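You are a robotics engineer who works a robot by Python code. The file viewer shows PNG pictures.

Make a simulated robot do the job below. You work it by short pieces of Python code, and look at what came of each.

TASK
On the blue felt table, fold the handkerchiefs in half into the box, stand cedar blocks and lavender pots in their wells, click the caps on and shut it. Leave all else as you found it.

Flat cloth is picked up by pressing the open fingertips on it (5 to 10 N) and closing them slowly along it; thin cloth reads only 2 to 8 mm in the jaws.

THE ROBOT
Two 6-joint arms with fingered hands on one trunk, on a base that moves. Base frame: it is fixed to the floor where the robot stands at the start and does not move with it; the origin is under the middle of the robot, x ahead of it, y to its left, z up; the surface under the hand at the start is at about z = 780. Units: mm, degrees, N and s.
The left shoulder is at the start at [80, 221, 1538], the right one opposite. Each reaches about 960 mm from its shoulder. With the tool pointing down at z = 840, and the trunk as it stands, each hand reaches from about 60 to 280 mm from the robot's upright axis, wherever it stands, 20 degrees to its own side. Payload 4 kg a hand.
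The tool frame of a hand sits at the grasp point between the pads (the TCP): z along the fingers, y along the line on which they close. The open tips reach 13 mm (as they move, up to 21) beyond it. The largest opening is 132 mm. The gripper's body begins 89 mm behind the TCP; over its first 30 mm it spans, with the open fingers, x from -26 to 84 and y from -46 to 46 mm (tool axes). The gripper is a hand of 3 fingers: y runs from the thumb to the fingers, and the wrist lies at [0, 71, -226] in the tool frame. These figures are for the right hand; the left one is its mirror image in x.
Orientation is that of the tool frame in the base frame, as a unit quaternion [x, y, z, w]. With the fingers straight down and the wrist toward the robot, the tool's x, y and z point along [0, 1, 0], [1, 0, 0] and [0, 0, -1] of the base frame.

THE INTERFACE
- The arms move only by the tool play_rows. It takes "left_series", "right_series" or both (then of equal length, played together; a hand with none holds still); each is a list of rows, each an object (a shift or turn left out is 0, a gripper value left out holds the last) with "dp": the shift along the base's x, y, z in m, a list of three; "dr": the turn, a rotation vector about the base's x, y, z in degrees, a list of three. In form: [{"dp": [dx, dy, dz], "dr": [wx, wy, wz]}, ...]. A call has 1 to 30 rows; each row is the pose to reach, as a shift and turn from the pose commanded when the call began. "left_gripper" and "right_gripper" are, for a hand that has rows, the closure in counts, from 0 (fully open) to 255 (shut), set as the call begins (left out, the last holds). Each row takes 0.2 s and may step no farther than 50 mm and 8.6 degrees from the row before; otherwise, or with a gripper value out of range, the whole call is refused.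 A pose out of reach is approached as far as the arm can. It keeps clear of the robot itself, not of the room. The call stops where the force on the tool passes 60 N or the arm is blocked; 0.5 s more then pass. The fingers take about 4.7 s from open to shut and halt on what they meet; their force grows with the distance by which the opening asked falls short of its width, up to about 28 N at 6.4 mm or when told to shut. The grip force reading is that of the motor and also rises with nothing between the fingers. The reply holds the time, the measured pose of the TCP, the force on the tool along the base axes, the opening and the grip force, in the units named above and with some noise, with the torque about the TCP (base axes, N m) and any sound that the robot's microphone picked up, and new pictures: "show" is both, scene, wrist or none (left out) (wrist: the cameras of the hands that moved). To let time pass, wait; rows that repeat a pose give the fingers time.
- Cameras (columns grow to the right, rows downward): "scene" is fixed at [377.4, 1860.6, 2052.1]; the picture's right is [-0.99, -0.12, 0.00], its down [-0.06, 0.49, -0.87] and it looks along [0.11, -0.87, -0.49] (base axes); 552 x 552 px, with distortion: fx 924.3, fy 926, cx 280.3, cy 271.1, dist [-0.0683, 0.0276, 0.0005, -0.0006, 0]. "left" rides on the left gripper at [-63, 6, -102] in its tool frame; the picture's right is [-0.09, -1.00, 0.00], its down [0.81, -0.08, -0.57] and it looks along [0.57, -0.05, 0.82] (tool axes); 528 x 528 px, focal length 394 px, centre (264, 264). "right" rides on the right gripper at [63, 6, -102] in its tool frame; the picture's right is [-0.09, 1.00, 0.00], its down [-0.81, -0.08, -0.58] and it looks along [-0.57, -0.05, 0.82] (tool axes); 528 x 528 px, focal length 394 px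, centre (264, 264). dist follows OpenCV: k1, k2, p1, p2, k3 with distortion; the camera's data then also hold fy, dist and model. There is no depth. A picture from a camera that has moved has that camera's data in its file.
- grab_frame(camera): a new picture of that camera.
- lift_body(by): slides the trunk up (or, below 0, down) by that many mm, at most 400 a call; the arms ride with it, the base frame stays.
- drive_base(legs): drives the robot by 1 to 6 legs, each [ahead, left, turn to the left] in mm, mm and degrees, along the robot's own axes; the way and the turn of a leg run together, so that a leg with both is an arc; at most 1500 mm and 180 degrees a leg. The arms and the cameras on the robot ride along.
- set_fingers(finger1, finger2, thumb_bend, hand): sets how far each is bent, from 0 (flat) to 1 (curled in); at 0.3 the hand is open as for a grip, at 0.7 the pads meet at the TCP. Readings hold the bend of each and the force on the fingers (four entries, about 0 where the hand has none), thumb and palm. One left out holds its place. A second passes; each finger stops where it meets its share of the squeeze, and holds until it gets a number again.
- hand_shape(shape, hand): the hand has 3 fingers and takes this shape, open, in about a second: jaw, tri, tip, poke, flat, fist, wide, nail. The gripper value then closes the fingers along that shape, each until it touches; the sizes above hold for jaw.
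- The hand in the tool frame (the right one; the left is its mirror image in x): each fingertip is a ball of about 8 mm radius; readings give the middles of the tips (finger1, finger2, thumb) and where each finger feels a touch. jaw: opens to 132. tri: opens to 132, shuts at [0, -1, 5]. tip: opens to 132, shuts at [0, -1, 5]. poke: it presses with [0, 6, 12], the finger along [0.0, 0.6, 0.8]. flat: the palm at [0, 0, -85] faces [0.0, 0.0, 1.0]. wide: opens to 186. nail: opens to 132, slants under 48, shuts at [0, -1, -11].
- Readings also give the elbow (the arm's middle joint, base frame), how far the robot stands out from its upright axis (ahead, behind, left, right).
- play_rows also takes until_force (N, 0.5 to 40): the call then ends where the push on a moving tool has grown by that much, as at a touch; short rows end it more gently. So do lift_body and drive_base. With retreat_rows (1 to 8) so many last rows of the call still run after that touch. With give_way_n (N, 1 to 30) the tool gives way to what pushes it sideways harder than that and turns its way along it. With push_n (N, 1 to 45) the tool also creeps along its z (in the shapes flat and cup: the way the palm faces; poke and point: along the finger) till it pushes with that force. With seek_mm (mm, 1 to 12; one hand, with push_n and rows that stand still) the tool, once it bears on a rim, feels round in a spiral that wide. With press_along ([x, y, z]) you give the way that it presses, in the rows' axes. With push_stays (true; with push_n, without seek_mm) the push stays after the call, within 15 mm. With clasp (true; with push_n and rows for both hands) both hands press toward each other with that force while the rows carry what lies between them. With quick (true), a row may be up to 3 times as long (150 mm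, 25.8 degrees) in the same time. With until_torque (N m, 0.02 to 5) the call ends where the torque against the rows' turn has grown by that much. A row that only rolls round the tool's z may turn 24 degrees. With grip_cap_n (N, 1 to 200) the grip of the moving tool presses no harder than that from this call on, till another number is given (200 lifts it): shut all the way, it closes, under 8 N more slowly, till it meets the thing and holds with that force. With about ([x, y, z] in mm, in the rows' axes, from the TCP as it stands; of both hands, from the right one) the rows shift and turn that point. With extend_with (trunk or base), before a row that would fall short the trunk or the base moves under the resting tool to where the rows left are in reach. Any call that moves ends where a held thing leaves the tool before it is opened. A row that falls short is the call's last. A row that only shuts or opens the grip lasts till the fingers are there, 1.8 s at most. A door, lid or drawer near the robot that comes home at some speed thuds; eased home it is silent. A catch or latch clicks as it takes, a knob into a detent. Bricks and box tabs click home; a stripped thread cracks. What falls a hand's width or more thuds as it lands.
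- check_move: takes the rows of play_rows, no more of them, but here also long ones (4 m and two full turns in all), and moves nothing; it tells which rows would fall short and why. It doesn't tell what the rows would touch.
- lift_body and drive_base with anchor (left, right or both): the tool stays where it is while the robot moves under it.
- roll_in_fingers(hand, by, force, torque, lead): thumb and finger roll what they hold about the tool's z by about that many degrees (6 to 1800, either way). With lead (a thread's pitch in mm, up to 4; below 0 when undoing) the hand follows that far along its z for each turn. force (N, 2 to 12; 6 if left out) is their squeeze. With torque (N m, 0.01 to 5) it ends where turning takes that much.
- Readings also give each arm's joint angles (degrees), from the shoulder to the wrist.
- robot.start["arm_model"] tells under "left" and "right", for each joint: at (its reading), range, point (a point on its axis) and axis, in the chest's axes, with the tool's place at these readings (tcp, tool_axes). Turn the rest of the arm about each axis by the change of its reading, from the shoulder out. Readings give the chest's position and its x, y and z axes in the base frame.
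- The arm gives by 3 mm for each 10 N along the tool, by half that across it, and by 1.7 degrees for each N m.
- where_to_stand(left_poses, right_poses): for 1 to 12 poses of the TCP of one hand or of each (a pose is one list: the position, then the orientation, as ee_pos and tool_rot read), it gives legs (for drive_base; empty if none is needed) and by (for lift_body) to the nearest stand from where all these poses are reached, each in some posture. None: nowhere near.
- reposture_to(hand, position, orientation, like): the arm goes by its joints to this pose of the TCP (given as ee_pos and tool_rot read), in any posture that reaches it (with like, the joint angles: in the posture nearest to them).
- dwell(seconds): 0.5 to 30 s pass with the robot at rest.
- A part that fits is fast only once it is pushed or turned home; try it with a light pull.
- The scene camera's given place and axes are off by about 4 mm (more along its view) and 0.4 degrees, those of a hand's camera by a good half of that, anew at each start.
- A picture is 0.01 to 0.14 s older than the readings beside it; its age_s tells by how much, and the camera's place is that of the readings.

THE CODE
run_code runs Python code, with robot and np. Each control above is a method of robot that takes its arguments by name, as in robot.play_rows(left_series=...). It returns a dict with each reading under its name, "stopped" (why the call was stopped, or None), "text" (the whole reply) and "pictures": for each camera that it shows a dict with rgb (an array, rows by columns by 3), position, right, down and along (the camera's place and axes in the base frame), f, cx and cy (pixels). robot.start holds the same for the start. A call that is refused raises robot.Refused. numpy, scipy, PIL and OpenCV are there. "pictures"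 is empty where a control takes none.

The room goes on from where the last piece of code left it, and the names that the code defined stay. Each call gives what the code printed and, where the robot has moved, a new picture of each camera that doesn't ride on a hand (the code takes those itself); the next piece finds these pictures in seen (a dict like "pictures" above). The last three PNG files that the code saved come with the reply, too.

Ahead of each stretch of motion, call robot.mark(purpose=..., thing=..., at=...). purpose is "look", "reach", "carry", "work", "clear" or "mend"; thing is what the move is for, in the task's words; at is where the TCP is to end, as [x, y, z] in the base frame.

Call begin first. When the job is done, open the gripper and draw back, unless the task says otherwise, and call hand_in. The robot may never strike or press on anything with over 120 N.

Request:
begin()

```text
The code runs in /workdir/runs/start0.
time_s: 0.0
left_ee_pos: [567.4, 26.6, 896.6]
left_tool_rot: [0.707, 0.707, 0.0, -0.001]
left_ft_force: [0.0, 0.0, 0.0]
left_ft_torque: [0.0, 0.0, 0.0]
left_gripper_width: 132.0
left_gripper_force: 0.0
left_shape: jaw
left_bend: [0.3, 0.3, 0.3]
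left_finger forces: [0.0, 0.1, 0.1, 0.1, 0.0, 0.0]
left_fingertips: [[-11.9, 74.1, 5.2], [11.9, 74.3, 4.2], [0.1, -74.8, 4.2]]
left_joint angles: [-19.2, 44.3, 0.0, 22.1, 12.6, -104.4, 18.1]
left_elbow: [353.0, 126.0, 1296.0]
right_ee_pos: [499.2, -462.6, 897.1]
right_tool_rot: [0.707, 0.707, 0.001, -0.001]
right_ft_force: [0.0, 0.0, 0.0]
right_ft_torque: [0.0, 0.0, 0.0]
right_gripper_width: 132.0
right_gripper_force: 0.1
right_shape: jaw
right_bend: [0.3, 0.3, 0.3]
right_finger forces: [0.0, 0.1, 0.0, 0.0, 0.0, 0.0]
right_fingertips: [[11.8, 73.8, 5.0], [-12.2, 74.6, 4.7], [0.3, -74.7, 3.7]]
right_joint angles: [26.3, 28.9, 0.0, 50.2, -18.2, -114.7, -28.6]
right_elbow: [272.0, -316.0, 1227.0]
trunk travel left (down, up): [-790.0, 50.0]
robot x, y, heading: [0.7, -3.0, -0.2]
stands out: [700.0, 290.0, 310.0, 520.0]
chest position: [4.9, -1.9, 1537.5]
chest axes: [[1.0, 0.0, -0.0032], [0.0, 1.0, 0.0012], [0.0032, -0.0012, 1.0]]
at 0 s; pictures: scene
```

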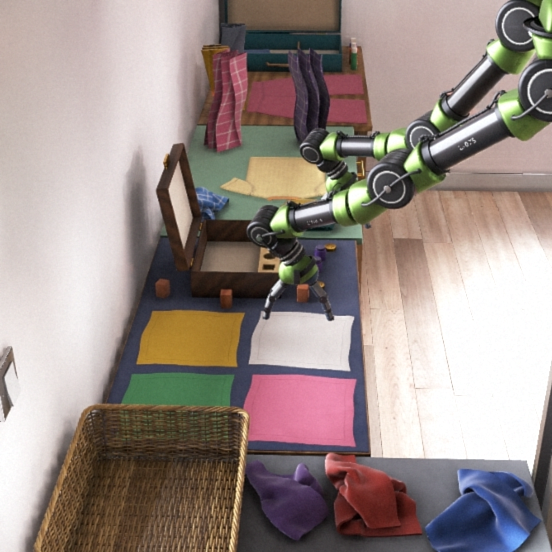

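```python
from PIL import Image
import json
print(robot.start.keys())
for k,v in robot.start.items():
    if k not in ('pictures','text'): print(k, v)
pics={}
for c in ['scene','left','right']:
    r=robot.grab_frame(camera=c)
    p=r['pictures'][c]; pics[c]=p
    print(c,{k:v for k,v in p.items() if k!='rgb'})
def save(p,name,scale=2,crop=None):
    im=Image.fromarray(p['rgb'] if isinstance(p,dict) else p)
    if crop: im=im.crop(crop)
    im=im.resize((int(im.width*scale),int(im.height*scale)),Image.LANCZOS)
    im.save(name)
save(pics['scene'],'s.png',4,(100,130,380,470))
save(pics['left'],'l.png');save(pics['right'],'r.png')
```

```text
dict_keys(['stopped', 'text', 'time_s', 'left_ee_pos', 'left_tool_rot', 'left_ft_force', 'left_ft_torque', 'left_gripper_width', 'left_gripper_force', 'left_shape', 'left_bend', 'left_finger forces', 'left_fingertips', 'left_joint angles', 'left_elbow', 'right_ee_pos', 'right_tool_rot', 'right_ft_force', 'right_ft_torque', 'right_gripper_width', 'right_gripper_force', 'right_shape', 'right_bend', 'right_finger forces', 'right_fingertips', 'right_joint angles', 'right_elbow', 'trunk travel left (down, up)', 'robot x, y, heading', 'stands out', 'chest position', 'chest axes', 'pictures', 'arm_model'])
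stopped None
time_s 0.0
left_ee_pos [567.4, 26.6, 896.6]
left_tool_rot [0.707, 0.707, 0.0, -0.001]
left_ft_force [0.0, 0.0, 0.0]
left_ft_torque [0.0, 0.0, 0.0]
left_gripper_width 132.0
left_gripper_force 0.0
left_shape jaw
left_bend [0.3, 0.3, 0.3]
left_finger forces [0.0, 0.1, 0.1, 0.1, 0.0, 0.0]
left_fingertips [[-11.9, 74.1, 5.2], [11.9, 74.3, 4.2], [0.1, -74.8, 4.2]]
left_joint angles [-19.2, 44.3, 0.0, 22.1, 12.6, -104.4, 18.1]
left_elbow [353.0, 126.0, 1296.0]
right_ee_pos [499.2, -462.6, 897.1]
right_tool_rot [0.707, 0.707, 0.001, -0.001]
right_ft_force [0.0, 0.0, 0.0]
right_ft_torque [0.0, 0.0, 0.0]
right_gripper_width 132.0
right_gripper_force 0.1
right_shape jaw
right_bend [0.3, 0.3, 0.3]
right_finger forces [0.0, 0.1, 0.0, 0.0, 0.0, 0.0]
right_fingertips [[11.8, 73.8, 5.0], [-12.2, 74.6, 4.7], [0.3, -74.7, 3.7]]
right_joint angles [26.3, 28.9, 0.0, 50.2, -18.2, -114.7, -28.6]
right_elbow [272.0, -316.0, 1227.0]
trunk travel left (down, up) [-790.0, 50.0]
robot x, y, heading [0.7, -3.0, -0.2]
stands out [700.0, 290.0, 310.0, 520.0]
chest position [4.9, -1.9, 1537.5]
chest axes [[1.0, 0.0, -0.0032], [0.0, 1.0, 0.0012], [0.0032, -0.0012, 1.0]]
arm_model {'left': {'at': [-19.2, 44.34, 0.0, 22.08, 12.56, -104.36, 18.12], 'range': [[-107.0, 107.0], [-66.0, 124.0], [0.0, 0.0], [2.0, 147.0], [-164.0, 164.0], [-115.0, 115.0], [-172.0, 172.0]], 'point': [[74.7, 222.8, 103.7], [75.1, 222.7, 0.1], [149.6, 196.7, -80.1], [349.0, 127.3, -240.6], [429.6, 99.2, -318.9], [631.2, 29.0, -411.2], [586.5, 29.0, -465.0]], 'axis': [[-0.0032, 0.0012, 1.0], [-0.3288, -0.9444, 0.0001], [0.0, 0.0, 0.0], [-0.3288, -0.9444, 0.0001], [-0.8668, 0.3018, 0.397], [-0.2394, -0.9502, 0.1997], [0.6388, 0.0008, 0.7694]], 'slides': [False, False, False, False, False, False, False], 'tcp': [561.7, 28.8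, -637.2], 'tool_axes': [[0.0001, 1.0, -0.0011], [1.0, -0.0001, 0.0052], [0.0052, -0.0011, -1.0]]}, 'right': {'at': [26.33, 28.86, 0.0, 50.17, -18.23, -114.7, -28.62], 'range': [[-107.0, 107.0], [-66.0, 124.0], [0.0, 0.0], [2.0, 147.0], [-164.0, 164.0], [-115.0, 115.0], [-172.0, 172.0]], 'point': [[74.7, -218.9, 104.3], [75.1, -219.0, 0.6], [124.1, -243.2, -97.7], [268.1, -314.4, -308.7], [358.1, -358.9, -366.5], [562.9, -460.2, -410.0], [518.2, -460.2, -463.9]], 'axis': [[0.0032, -0.0012, -1.0], [-0.4435, -0.8963, -0.0003], [0.0, 0.0, 0.0], [-0.4435, -0.8963, -0.0003], [0.8805, -0.4356, -0.187], [-0.3688, -0.8773, 0.307], [-0.6385, -0.0009, -0.7696]], 'slides': [False, False, False, False, False, False, False], 'tcp': [493.4, -460.5, -636.0], 'tool_axes': [[0.0002, 1.0, -0.0013], [1.0, -0.0002, 0.0056], [0.0056, -0.0013, -1.0]]}}
scene {'position': array([ 377.4, 1860.6, 2052.1]), 'right': array([-0.9926, -0.121 ,  0.    ]), 'down': array([-0.0592,  0.4854, -0.8723]), 'along': array([ 0.1056, -0.8659, -0.489 ]), 'f': 924.3, 'cx': 280.3, 'cy': 271.1, 'fy': 926.0, 'dist': array([-0.0683,  0.0276,  0.0005, -0.0006,  0.    ]), 'model': 'radial', 'age_s': 0.087}
left {'position': array([573.9, -37. , 998.3]), 'right': array([-9.956e-01, -9.320e-02, -3.000e-04]), 'down': array([-0.0763,  0.8134,  0.5767]), 'along': array([-0.0535,  0.5741, -0.817 ]), 'f': 393.9, 'cx': 264.0, 'cy': 264.0, 'age_s': 0.032}
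right {'position': array([ 504.5, -398.6,  999. ]), 'right': array([ 9.957e-01, -9.240e-02,  3.000e-04]), 'down': array([-0.0758, -0.8156,  0.5736]), 'along': array([-0.0527, -0.5712, -0.8191]), 'f': 393.9, 'cx': 264.0, 'cy': 264.0, 'age_s': 0.021}
at 0 s; pictures: s.png, l.png, r.png
```

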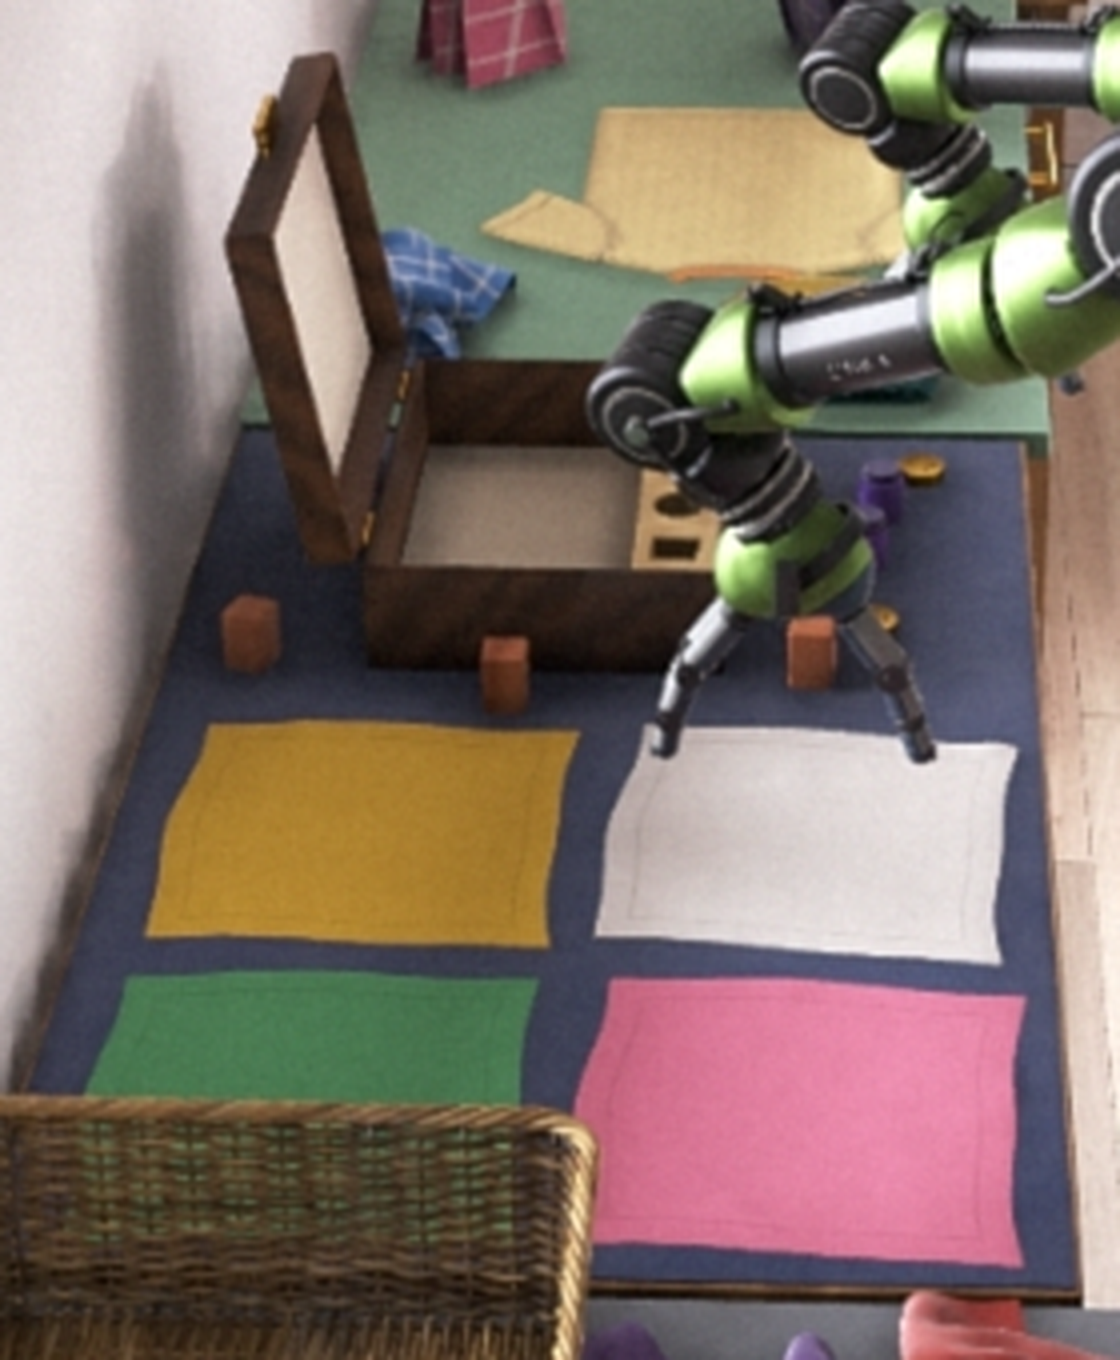

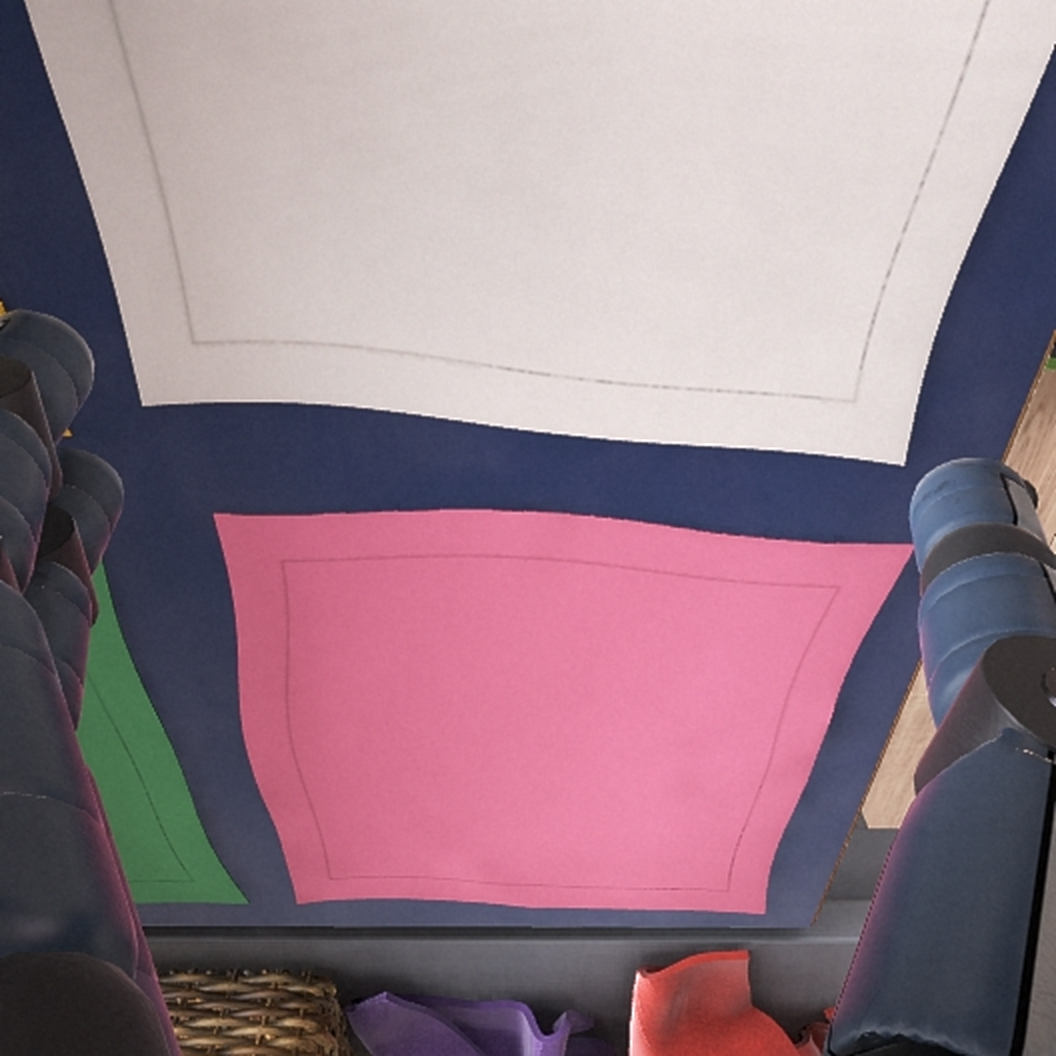

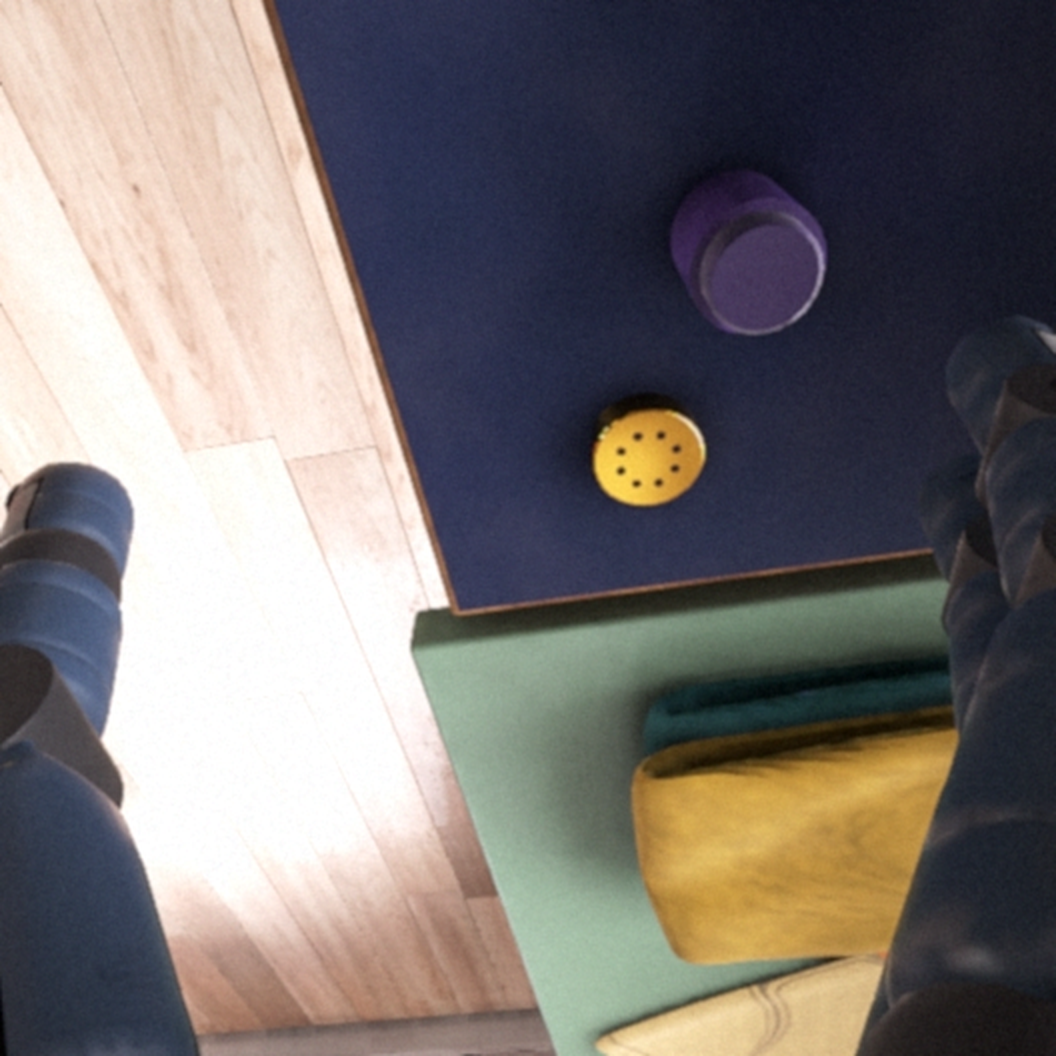

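```python
import cv2
from scipy.spatial.transform import Rotation as Rot
np.set_printoptions(precision=1,suppress=True,linewidth=160)
def K(p): return np.array([[p['f'],0,p['cx']],[0,p.get('fy',p['f']),p['cy']],[0,0,1.]])
def Rc(p): return np.array([p['right'],p['down'],p['along']],float)
def ray(p,u,v):
    d=np.array(p.get('dist',np.zeros(5)),float)
    n=cv2.undistortPoints(np.array([[[u,v]]],float),K(p),d)[0,0]
    r=Rc(p).T@np.array([n[0],n[1],1.]); return r/np.linalg.norm(r)
def bp(p,u,v,z=780):
    r=ray(p,u,v);o=np.array(p['position'],float);return o+r*(z-o[2])/r[2]
def proj(p,P):
    P=np.atleast_2d(np.array(P,float)); q=(P-np.array(p['position']))@Rc(p).T
    d=np.array(p.get('dist',np.zeros(5)),float)
    uv,_=cv2.projectPoints(q,np.zeros(3),np.zeros(3),K(p),d); return uv.reshape(-1,2)
def tri(obs):
    A=np.zeros((3,3));b=np.zeros(3)
    for p,u,v in obs:
        r=ray(p,u,v);M=np.eye(3)-np.outer(r,r);A+=M;b+=M@np.array(p['position'])
    X=np.linalg.solve(A,b)
    return X,[np.round(proj(p,X)[0]-[u,v],1) for p,u,v in obs]
def ortho(p,z,x0,x1,y0,y1,res=1.0,grid=50,name=None):
    # picture: up=+x, left=+y
    xs=np.arange(x1,x0,-res);ys=np.arange(y1,y0,-res)
    Y,X=np.meshgrid(ys,xs)
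    P=np.stack([X.ravel(),Y.ravel(),np.full(X.size,z)],1)
    q=(P-np.array(p['position']))@Rc(p).T
    a=q[:,0]/q[:,2];b=q[:,1]/q[:,2]
    d=np.array(p.get('dist',np.zeros(5)),float);r2=a*a+b*b
    k=1+d[0]*r2+d[1]*r2*r2+d[4]*r2**3
    a2=a*k+2*d[2]*a*b+d[3]*(r2+2*a*a);b2=b*k+d[2]*(r2+2*b*b)+2*d[3]*a*b
    u=a2*p['f']+p['cx'];v=b2*p.get('fy',p['f'])+p['cy']
    u[q[:,2]<=0]=-10
    im=cv2.remap(p['rgb'],u.reshape(X.shape).astype(np.float32),v.reshape(X.shape).astype(np.float32),cv2.INTER_CUBIC)
    im=np.ascontiguousarray(im)
    if grid:
        ov=im.copy()
        for x in np.arange(np.ceil(x0/grid)*grid,x1,grid):
            r=int(round((x1-x)/res));cv2.line(ov,(0,r),(im.shape[1],r),(0,255,255),1)
        for y in np.arange(np.ceil(y0/grid)*grid,y1,grid):
            c=int(round((y1-y)/res));cv2.line(ov,(c,0),(c,im.shape[0]),(0,255,255),1)
        im=cv2.addWeighted(im,0.7,ov,0.3,0)
        for x in np.arange(np.ceil(x0/grid)*grid,x1,grid):
            r=int(round((x1-x)/res));cv2.putText(im,str(int(x)),(2,r-2),0,0.4,(255,255,0),1)
        for y in np.arange(np.ceil(y0/grid)*grid,y1,grid):
            c=int(round((y1-y)/res));cv2.putText(im,str(int(y)),(c+2,12),0,0.4,(255,255,0),1)
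    if name: Image.fromarray(im).save(name)
    return im
def avg(cam,n=6):
    fs=[robot.grab_frame(camera=cam)['pictures'][cam] for _ in range(n)]
    p=dict(fs[-1]);p['rgb']=np.mean([f['rgb'].astype(float) for f in fs],0).round().astype(np.uint8);return p
S0=avg('scene',8);L0=avg('left',3);R0=avg('right',3)
ortho(S0,780,350,1050,-650,600,1.0,50,'s.png')
ortho(L0,780,350,850,-100,600,0.7,50,'l.png')
save(S0,'r.png',6,(140,130,360,330))
```

```text
at 0 s; pictures: s.png, l.png, r.png
```

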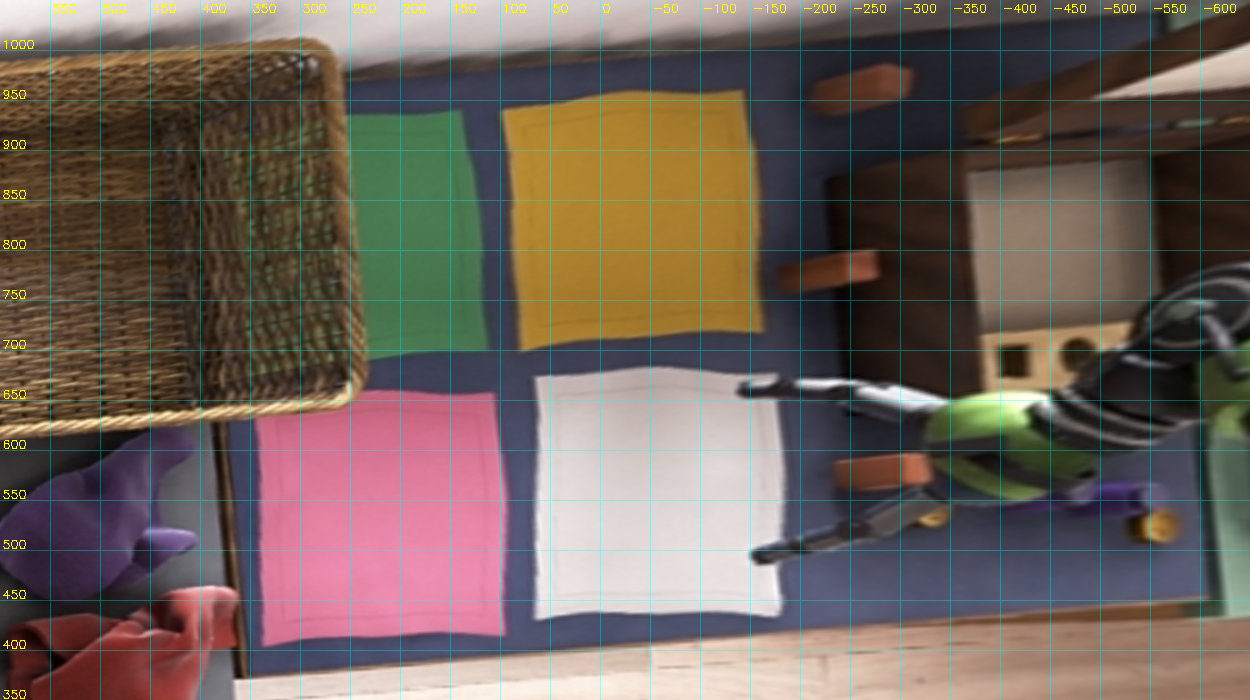

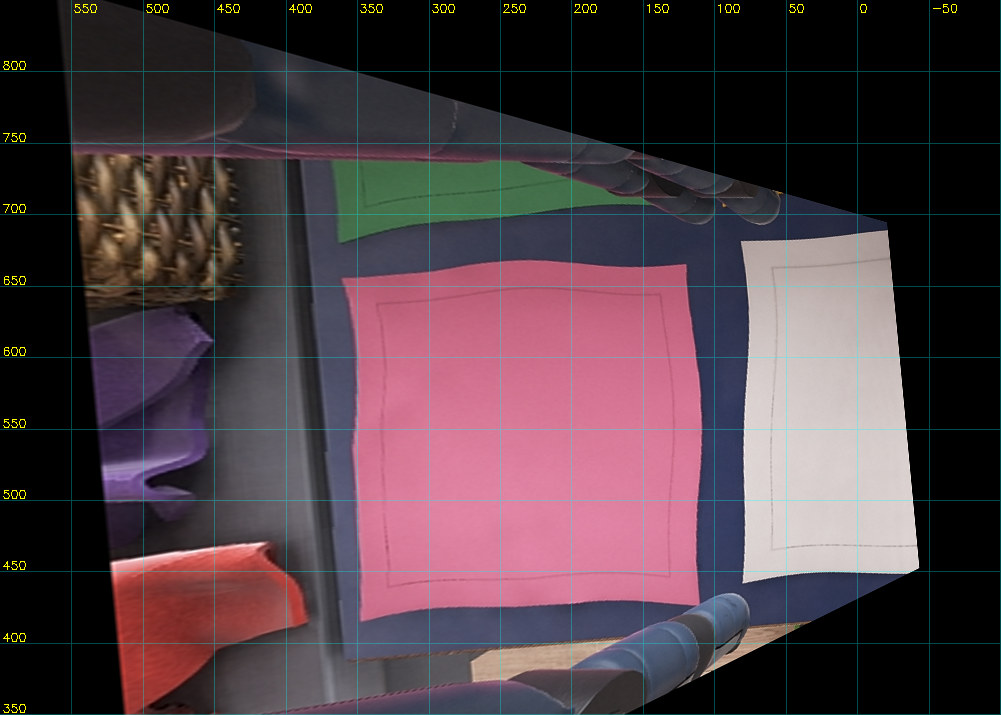

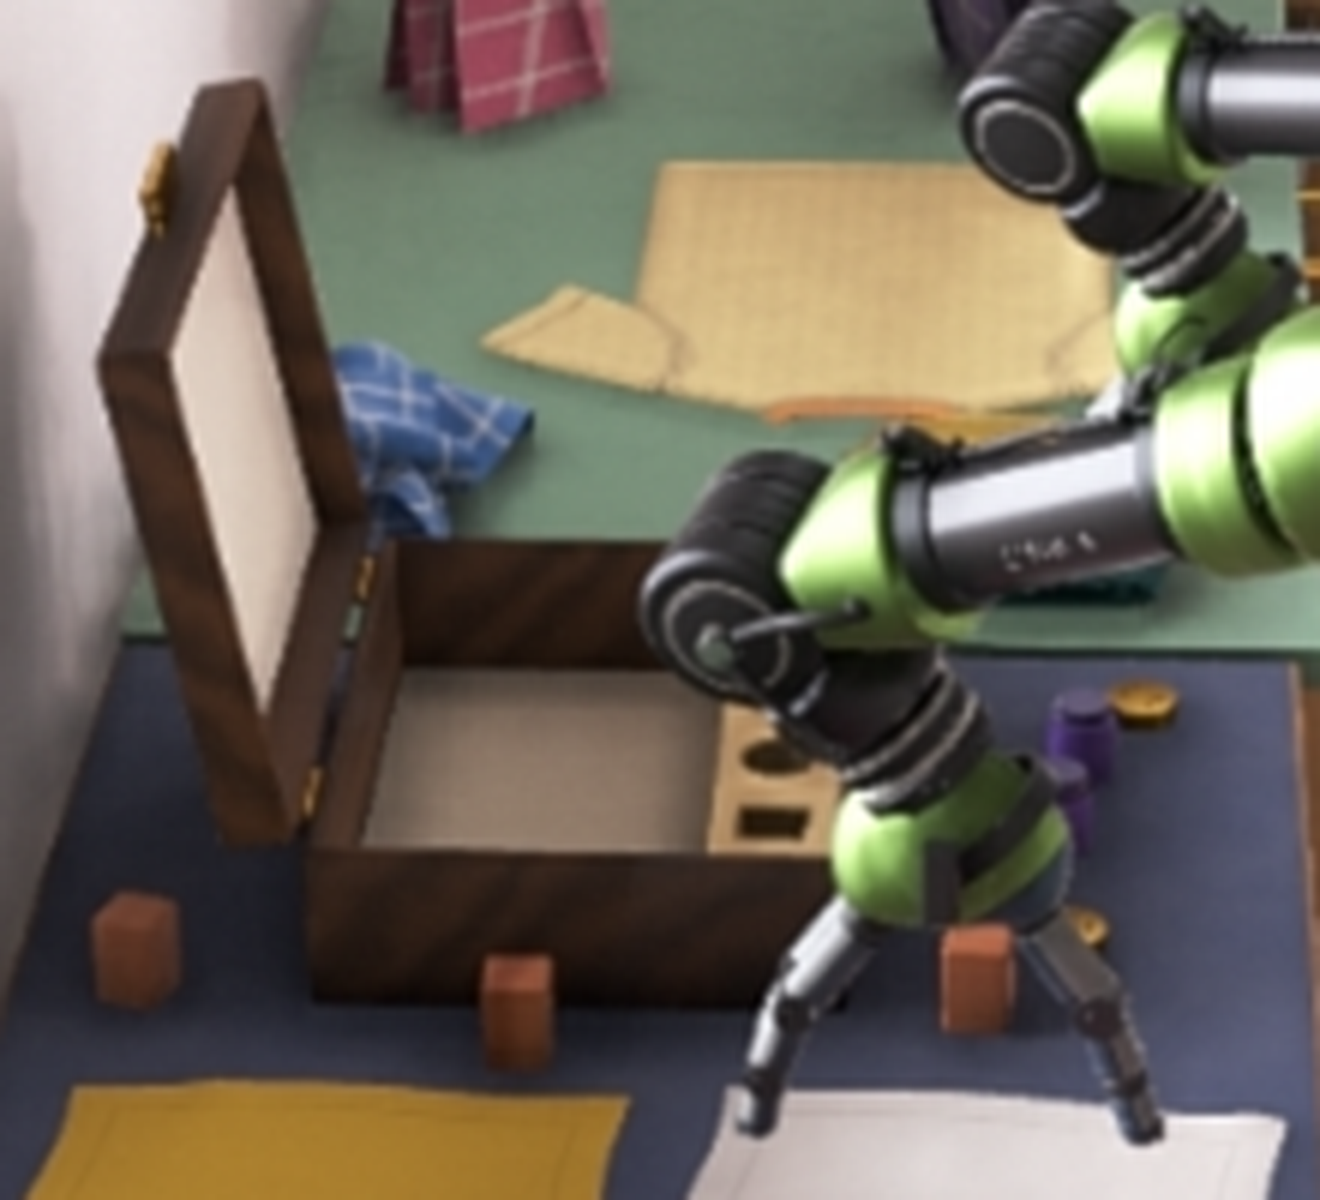

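```python
def zoom(p,cx,cy,h=20,s=12,pts=None,gam=1.0):
    x0=int(cx-h);y0=int(cy-h)
    rgb=p['rgb']
    pad=cv2.copyMakeBorder(rgb,200,200,200,200,cv2.BORDER_CONSTANT)
    im=pad[y0+200:y0+200+2*h,x0+200:x0+200+2*h]
    if gam!=1: im=(255*(im/255.)**gam).astype(np.uint8)
    im=cv2.resize(im,None,fx=s,fy=s,interpolation=cv2.INTER_CUBIC)
    st=5 if h<=25 else (10 if h<=70 else 20)
    for x in range((x0//st+1)*st,x0+2*h,st):
        c=int((x-x0+.5)*s);cv2.line(im,(c,0),(c,8),(0,255,255),1)
        if x%(2*st)==0: cv2.putText(im,str(x),(c-12,20),0,0.4,(0,255,255),1)
    for y in range((y0//st+1)*st,y0+2*h,st):
        c=int((y-y0+.5)*s);cv2.line(im,(0,c),(8,c),(0,255,255),1)
        if y%(2*st)==0: cv2.putText(im,str(y),(10,c+4),0,0.4,(0,255,255),1)
    if pts is not None:
        for u,v in pts:
            cv2.drawMarker(im,(int((u-x0+.5)*s),int((v-y0+.5)*s)),(255,0,0),cv2.MARKER_CROSS,9,1)
    return im
def subpix(p,uv,w=4):
    g=cv2.cvtColor(p['rgb'],cv2.COLOR_RGB2GRAY).astype(np.float32)
    c=np.array(uv,np.float32).reshape(-1,1,2).copy()
    return cv2.cornerSubPix(g,c,(w,w),(-1,-1),(3,50,0.001)).reshape(-1,2)
# left cam corners (from 2x image)
Lc=subpix(L0,[(71,202.5),(452,232),(107,256.5),(148,451),(382.5,456),(124,451)])
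Sc=subpix(S0,[(248.5,363.5),(350,370.5),(252,374.5),(355.5,446)],3)
print(Lc,Sc)
print(np.array([bp(L0,*c) for c in Lc]));print(np.array([bp(S0,*c) for c in Sc]))
tipsL=np.array(robot.start['left_ee_pos'])+Rot.from_quat(robot.start['left_tool_rot']).apply(robot.start['left_fingertips'])
print(tipsL,proj(S0,tipsL))
a=zoom(S0,300,330,60,9,list(proj(S0,tipsL))+list(Sc)); Image.fromarray(a).save('s.png')
a=zoom(S0,320,260,35,14,gam=0.8); Image.fromarray(a).save('l.png')
a=zoom(S0,215,235,75,8,gam=0.6); Image.fromarray(a).save('r.png')
```

```text
[[ 70.7 202.6]
 [451.5 232.6]
 [105.9 256.4]
 [148.3 451.6]
 [382.  456.5]
 [123.9 450.9]] [[248.2 363.5]
 [350.  370.5]
 [252.2 374.3]
 [355.3 446.2]]
[[681.5  81.7 780. ]
 [442.   80.6 780. ]
 [665.5 120.1 780. ]
 [655.5 361.  780. ]
 [415.2 347.9 780. ]
 [680.2 362.1 780. ]]
[[673.7  65.  780. ]
 [430.4  64.2 780. ]
 [657.7 107.3 780. ]
 [403.9 337.  780. ]]
[[641.5  14.7 891.3]
 [641.7  38.5 892.3]
 [492.6  26.7 892.5]] [[264.  313.7]
 [262.5 318.7]
 [326.2 320. ]]
at 0 s; pictures: s.png, l.png, r.png
```

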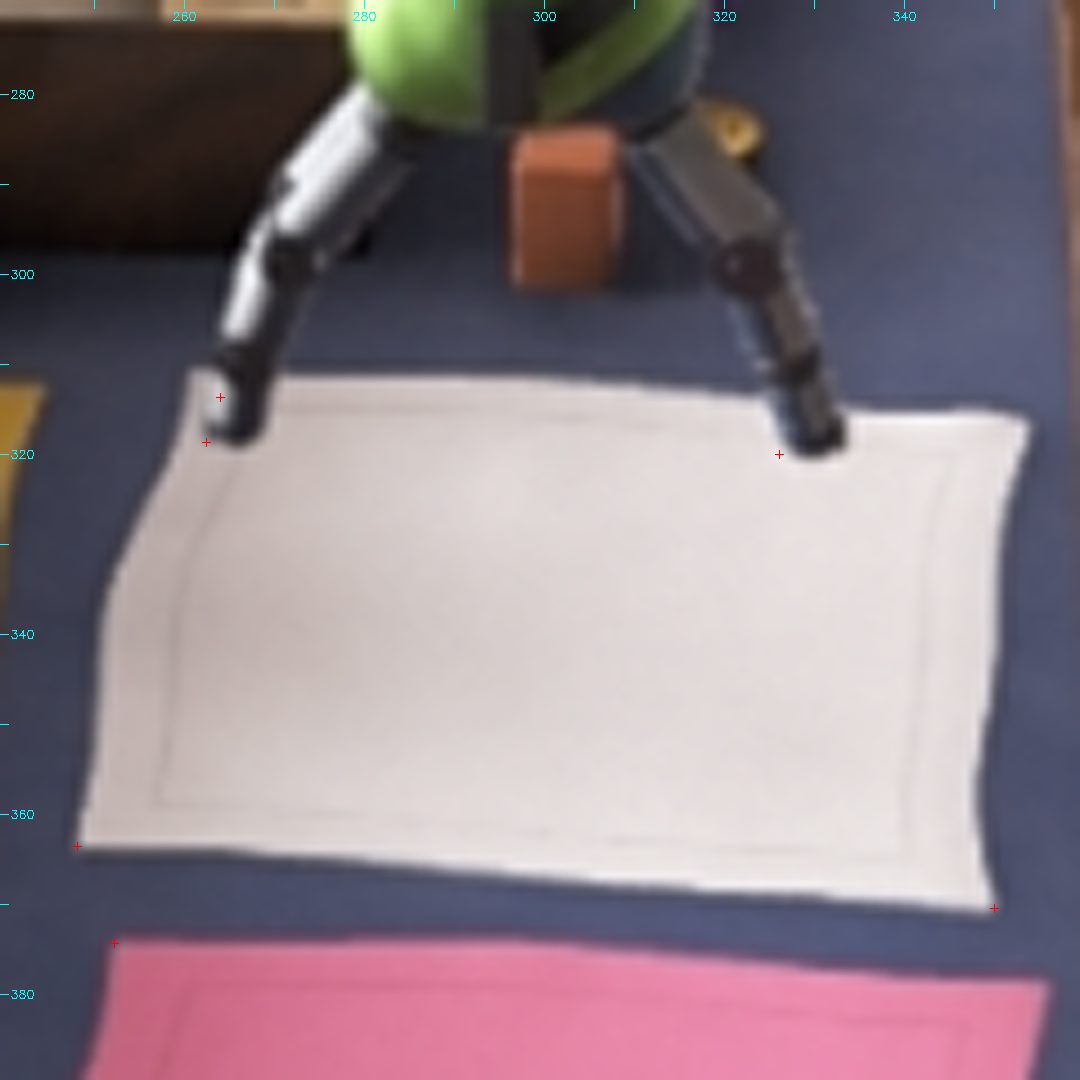

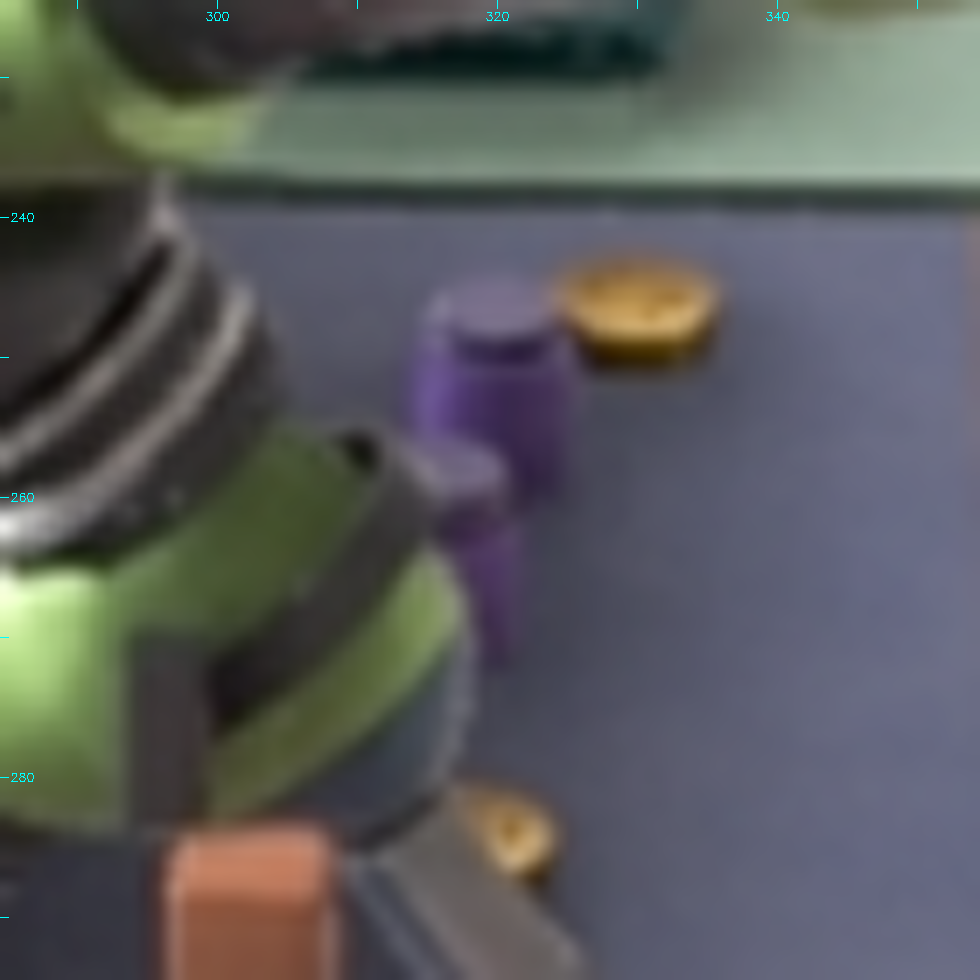

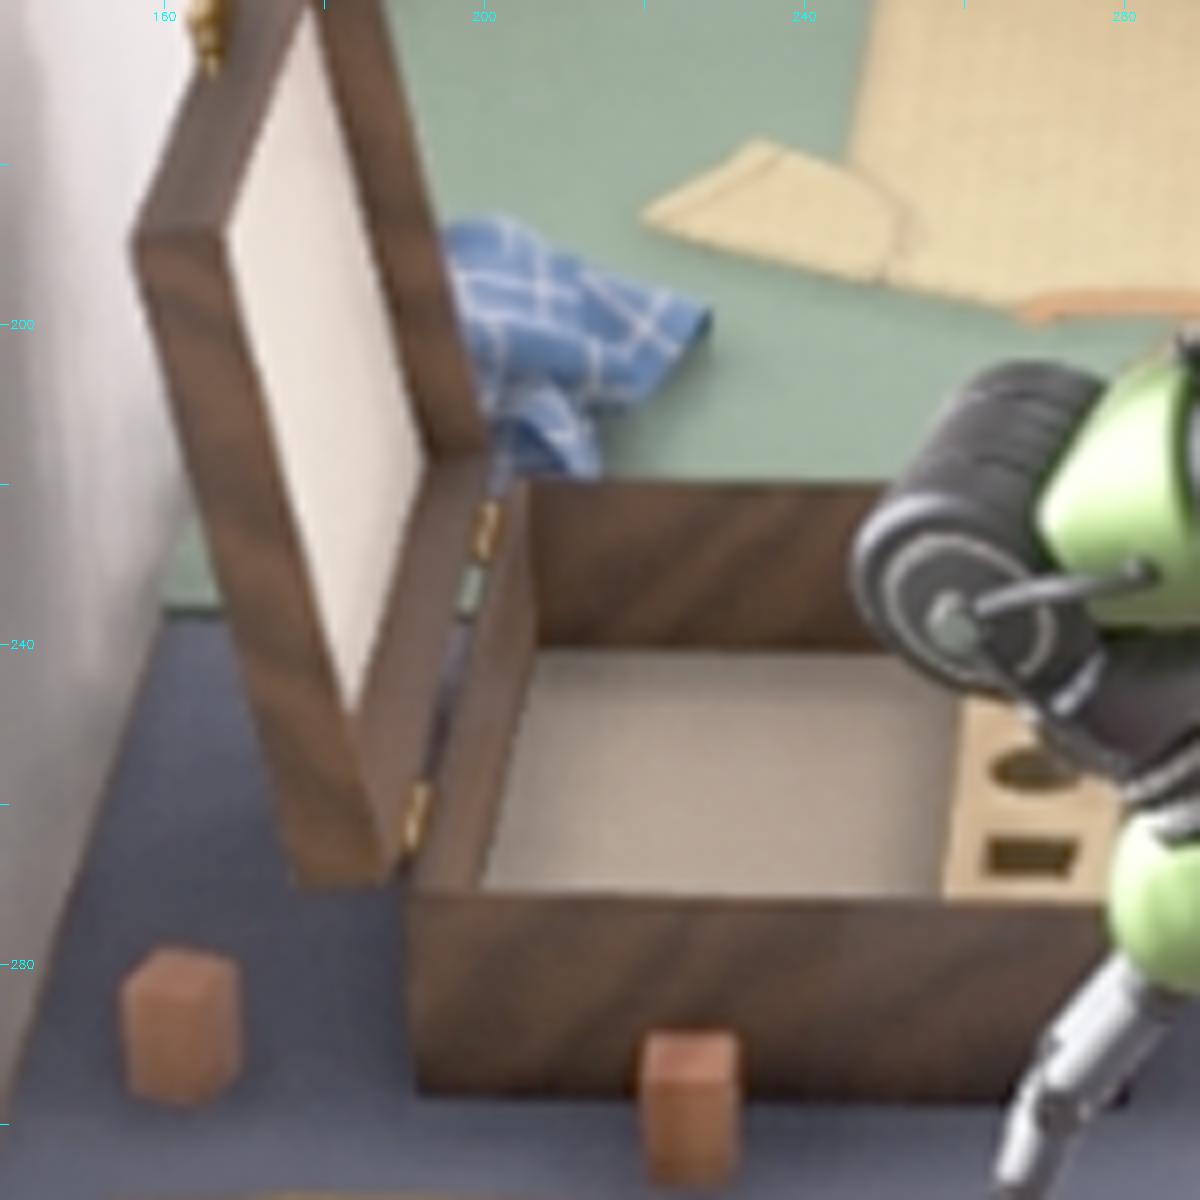

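```python
from scipy.optimize import least_squares
def adj(p,rv,dt):
    q=dict(p);R=Rot.from_rotvec(np.radians(rv)).as_matrix()
    for k in('right','down','along'): q[k]=R@np.array(p[k])
    q['position']=np.array(p['position'])+dt;return q
pairsL=[(Lc[0],Sc[0]),(Lc[1],Sc[1]),(Lc[2],Sc[2]),(Lc[4],Sc[3])]
pairsR=[((324.5,228.0),(330.0,246.0)),((381,138.5),(320,246.3))]  # cap top, pot top
def res(x):
    S=adj(S0,x[0:3],x[3:6]);L=adj(L0,x[6:9],x[9:12]);R=adj(R0,x[12:15],x[15:18]);zt=x[18]
    r=list(x[0:3]/0.3)+list(x[3:6]/4)+list(x[6:9]/0.2)+list(x[9:12]/1.5)+list(x[12:15]/0.2)+list(x[15:18]/1.5)+[(zt-780)/4]
    for a,b in pairsL:
        P=bp(L,*a,zt+1);r+=list((proj(S,P)[0]-b)/0.5)
    for a,b in pairsR:
        P,e=tri([(R,*a),(S,*b)]);r+=list((proj(S,P)[0]-b)/0.5)+list((proj(R,P)[0]-a)/1)
    r+=list((proj(S,tipsL[2])[0]-[329.8,316.3])/0.6)+list((proj(S,tipsL[1])[0]-[265.8,315.3])/0.6)
    return np.array(r)
x0=np.zeros(19);x0[18]=780
sol=least_squares(res,x0);np.set_printoptions(precision=2);print(sol.x,sol.fun[19:])
SX=sol.x[:6].copy()
def cs(p): return adj(p,SX[:3],SX[3:6])
S=cs(S0)
for a,b in pairsR: print(tri([(R0,*a),(S,*b)]))
np.set_printoptions(precision=1)
# box
bl=bp(S,191.3,296.5);br=bp(S,280,297.5);print('box bottom near-camera corners',bl,br)
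def height_over(p,P,v):
    zs=np.arange(780,1250,0.5);vv=proj(p,np.c_[np.full(len(zs),P[0]),np.full(len(zs),P[1]),zs]);i=np.argmin(abs(vv[:,1]-v));return zs[i],vv[i]
print(height_over(S,bl,271.3))
zt=height_over(S,bl,271.3)[0]
print('top corners',bp(S,190.5,271.3,zt),bp(S,204,219.3,zt),bp(S,250,219.8,zt))
print('floor far corner',bp(S,206.5,240.3,786),bp(S,199.5,271,786))
for z in (800,810,820): print('wells',z,bp(S,259.8,247,z),bp(S,257.3,271,z),bp(S,268,266.3,z),bp(S,269,255.5,z))
print('blocks',bp(S,302.5,301.8),bp(S,225.5,307.5),bp(S,162,297.5))
ortho(S,780,350,1050,-650,600,1.0,50,'s.png')
```

```text
[  0.26  -0.27   0.02   1.8   -0.65  -0.57   0.01   0.12   0.04  -1.3   -0.48   0.89  -0.02  -0.05  -0.02   0.95  -0.22   0.59 778.46] [-0.21  0.97 -0.8   0.05  0.34 -0.66 -0.04  0.04 -0.42 -0.06 -0.74  0.03  0.2   0.1   1.02  0.1  -0.2  -0.36  0.31 -0.52]
(array([ 530.86, -523.72,  785.58]), [array([0.2, 0. ]), array([-0.,  0.])])
(array([ 554.4 , -460.65,  816.08]), [array([2.4, 0.2]), array([0.3, 0.1])])
box bottom near-camera corners [ 877.7 -206.8  780. ] [ 641.9 -228.4  780. ]
(np.float64(857.0), array([189.7, 271.3]))
top corners [ 875.8 -207.2  857. ] [ 899.8 -513.8  857. ] [ 765.9 -525.3  857. ]
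floor far corner [ 896.4 -518.   786. ] [ 880.7 -334.6  786. ]
wells 800 [ 729.8 -467.8  800. ] [ 716.9 -328.1  800. ] [ 691.2 -357.6  800. ] [ 696.7 -420.   800. ]
wells 810 [ 727.  -449.2  810. ] [ 714.2 -310.6  810. ] [ 688.7 -339.9  810. ] [ 694.2 -401.8  810. ]
wells 820 [ 724.2 -430.6  820. ] [ 711.5 -293.2  820. ] [ 686.2 -322.2  820. ] [ 691.6 -383.6  820. ]
blocks [ 580.3 -213.4  780. ] [ 777.3 -162.3  780. ] [ 954.4 -192.8  780. ]
at 0 s; pictures: s.png
```

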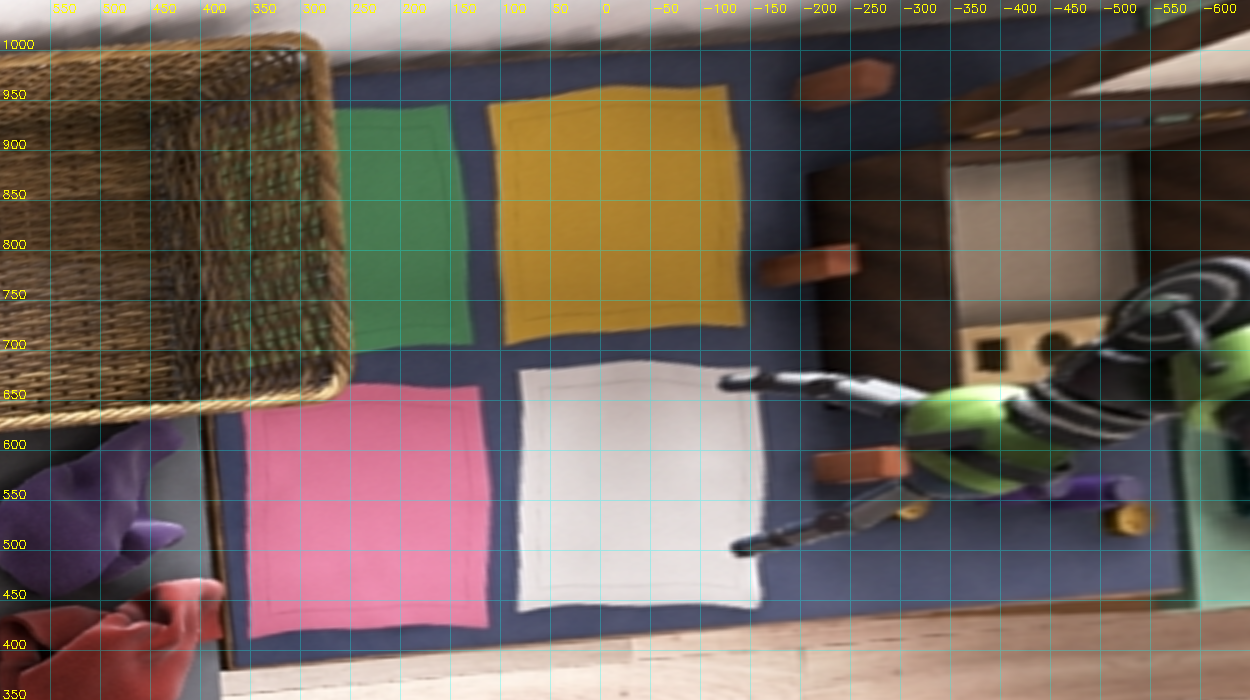

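```python
AM=robot.start['arm_model']
def fk(h,q):
    m=AM[h];R=np.eye(3);t=np.zeros(3);pts=[]
    for i in range(7):
        a=np.array(m['axis'][i],float);p=np.array(m['point'][i],float)
        pts.append(R@p+t)
        if np.linalg.norm(a)<0.5: continue
        Ri=Rot.from_rotvec(a/np.linalg.norm(a)*np.radians(q[i]-m['at'][i])).as_matrix()
        t=R@(p-Ri@p)+t;R=R@Ri
    return R@np.array(m['tcp'])+t, R@np.array(m['tool_axes']).T, np.array(pts)
IDX=[0,1,3,4,5,6]
def ik(h,P,Rm,q0,chest=(4.9,-1.9,1535.5),yaw=0,bounded=True):
    Rz=Rot.from_euler('z',yaw,degrees=True).as_matrix()
    Pl=Rz.T@(np.array(P,float)-np.array(chest));Rl=Rz.T@Rm
    rg=np.array(AM[h]['range'])[IDX]
    def f(x):
        q=np.zeros(7);q[IDX]=x;p,R,_=fk(h,q)
        return np.r_[p-Pl,200*Rot.from_matrix(R@Rl.T).as_rotvec()]
    x0=np.clip(np.array(q0,float)[IDX],rg[:,0]+.01,rg[:,1]-.01)
    s=least_squares(f,x0,bounds=(rg[:,0],rg[:,1]))
    q=np.zeros(7);q[IDX]=s.x;return q,np.linalg.norm(s.fun)
RD=np.array([[0,1,0],[1,0,0],[0,0,-1.]]).T
def Rtool(yaw=0,pitch=0,roll=0):
    # yaw about z; pitch>0: fingers point forward(+x); roll>0: fingers point to +y
    return (Rot.from_euler('z',yaw,degrees=True)*Rot.from_euler('y',-pitch,degrees=True)*Rot.from_euler('x',roll,degrees=True)).as_matrix()@RD
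qL=robot.start['left_joint angles'];qR=robot.start['right_joint angles']
print(fk('left',qL)[2])
for name,c in dict(white=(566,-40),pink=(544,234),yellow=(842,-15),green=(822,255),box_near=(745,-375),box_far=(860,-365)).items():
    for bx,dz in ((0,0),(100,0),(100,-200),(150,-200),(200,-200),(200,-100)):
        by=c[1]
        out=[]
        for h,s,q0 in (('left',1,qL),('right',-1,qR)):
            q,e=ik(h,[c[0],c[1]+s*100,792 if name!='box_far' else 900],Rtool(),q0,(4.9+bx,by,1535.5+dz))
            out.append((np.round(q[IDX]).astype(int).tolist(),round(e,1)))
        print(name,bx,dz,out)
```

```text
[[  74.7  222.8  103.7]
 [  75.1  222.7    0.1]
 [ 149.5  196.7  -80.2]
 [ 348.8  127.4 -240.8]
 [ 429.4   99.3 -319.1]
 [ 631.    29.1 -411.5]
 [ 586.2   29.1 -465.3]]
white 0 0 [([-13, 41, 12, 8, -85, 10], np.float64(34.3)), ([-12, 41, 12, 8, -85, 9], np.float64(34.2))]
white 100 0 [([-15, 24, 39, 10, -102, 14], np.float64(0.0)), ([-15, 24, 39, 10, -102, 13], np.float64(0.0))]
white 100 -200 [([-15, 55, 2, 10, -115, 15], np.float64(97.5)), ([-16, 0, 99, 13, -115, 23], np.float64(91.5))]
white 150 -200 [([-17, 52, 2, 12, -115, 18], np.float64(125.4)), ([-18, -8, 108, 14, -115, 26], np.float64(90.7))]
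white 200 -200 [([-20, 49, 2, 13, -115, 21], np.float64(151.9)), ([-21, -15, 116, 16, -115, 30], np.float64(86.4))]
white 200 -100 [([-20, -6, 93, 14, -115, 25], np.float64(39.8)), ([-20, -6, 93, 14, -115, 24], np.float64(39.9))]
pink 0 0 [([-13, 40, 12, 8, -87, 10], np.float64(23.3)), ([-13, 40, 12, 8, -87, 10], np.float64(23.2))]
pink 100 0 [([-16, 18, 47, 10, -105, 15], np.float64(0.0)), ([-15, 18, 47, 10, -105, 14], np.float64(0.0))]
pink 100 -200 [([-16, 54, 2, 11, -115, 16], np.float64(109.9)), ([-17, -3, 103, 14, -115, 24], np.float64(91.6))]
pink 150 -200 [([-18, 51, 2, 12, -115, 19], np.float64(137.2)), ([-20, -11, 112, 15, -115, 28], np.float64(89.2))]
pink 200 -200 [([-21, 48, 2, 14, -115, 23], np.float64(162.9)), ([-23, -18, 119, 17, -115, 31], np.float64(83.5))]
pink 200 -100 [([-22, -9, 97, 15, -115, 26], np.float64(38.4)), ([-21, -9, 97, 15, -115, 26], np.float64(38.5))]
yellow 0 0 [([-9, 48, 12, 6, -67, 6], np.float64(192.9)), ([-8, 48, 12, 6, -67, 6], np.float64(192.9))]
yellow 100 0 [([-10, 46, 12, 6, -74, 7], np.float64(131.0)), ([-10, 46, 12, 6, -74, 7], np.float64(130.9))]
yellow 100 -200 [([-10, 60, 12, 6, -100, 9], np.float64(57.1)), ([-9, 60, 12, 6, -100, 9], np.float64(57.0))]
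yellow 150 -200 [([-10, 59, 12, 7, -105, 10], np.float64(27.4)), ([-10, 59, 12, 7, -105, 10], np.float64(27.3))]
yellow 200 -200 [([-11, 53, 21, 8, -114, 12], np.float64(0.0)), ([-11, 53, 22, 8, -114, 11], np.float64(0.0))]
yellow 200 -100 [([-11, 50, 12, 7, -95, 10], np.float64(31.5)), ([-11, 50, 12, 7, -95, 9], np.float64(31.4))]
green 0 0 [([-9, 48, 12, 6, -68, 6], np.float64(180.1)), ([-9, 48, 12, 6, -68, 6], np.float64(180.1))]
green 100 0 [([-10, 45, 12, 6, -75, 7], np.float64(119.2)), ([-10, 45, 12, 6, -75, 7], np.float64(119.2))]
green 100 -200 [([-10, 60, 12, 6, -102, 9], np.float64(45.1)), ([-10, 60, 12, 6, -102, 9], np.float64(45.0))]
green 150 -200 [([-10, 59, 12, 7, -107, 10], np.float64(15.8)), ([-10, 59, 12, 7, -107, 10], np.float64(15.6))]
green 200 -200 [([-11, 53, 20, 8, -115, 12], np.float64(12.0)), ([-11, 53, 20, 8, -115, 12], np.float64(12.2))]
green 200 -100 [([-11, 50, 12, 7, -97, 10], np.float64(20.5)), ([-11, 50, 12, 7, -97, 10], np.float64(20.4))]
box_near 0 0 [([-10, 46, 12, 6, -73, 7], np.float64(132.8)), ([-9, 46, 12, 6, -73, 7], np.float64(132.7))]
box_near 100 0 [([-11, 43, 12, 7, -80, 8], np.float64(75.7)), ([-11, 43, 12, 7, -80, 8], np.float64(75.7))]
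box_near 100 -200 [([-11, 58, 12, 7, -109, 11], np.float64(0.2)), ([-11, 58, 12, 7, -109, 11], np.float64(0.0))]
box_near 150 -200 [([-12, 55, 14, 8, -115, 12], np.float64(28.1)), ([-12, 55, 14, 8, -115, 12], np.float64(28.3))]
box_near 200 -200 [([-13, 59, 2, 9, -112, 12], np.float64(54.1)), ([-13, 20, 73, 11, -115, 19], np.float64(81.9))]
box_near 200 -100 [([-13, 31, 45, 9, -115, 14], np.float64(2.0)), ([-13, 31, 45, 9, -115, 14], np.float64(2.2))]
box_far 0 0 [([-8, 55, 12, 5, -77, 7], np.float64(159.4)), ([-8, 55, 12, 5, -77, 6], np.float64(159.4))]
box_far 100 0 [([-9, 54, 12, 6, -86, 8], np.float64(96.8)), ([-9, 54, 12, 6, -86, 8], np.float64(96.7))]
box_far 100 -200 [([-9, 68, 12, 6, -111, 10], np.float64(44.0)), ([-9, 68, 12, 6, -111, 10], np.float64(43.9))]
box_far 150 -200 [([-10, 69, 10, 7, -115, 11], np.float64(13.5)), ([-10, 69, 10, 7, -115, 10], np.float64(13.3))]
box_far 200 -200 [([-11, 71, 2, 8, -115, 12], np.float64(16.1)), ([-10, 71, 2, 7, -115, 11], np.float64(16.4))]
box_far 200 -100 [([-11, 59, 12, 7, -109, 11], np.float64(6.6)), ([-10, 59, 12, 7, -109, 10], np.float64(6.4))]
at 0 s; pictures: none, as the robot has not moved
```

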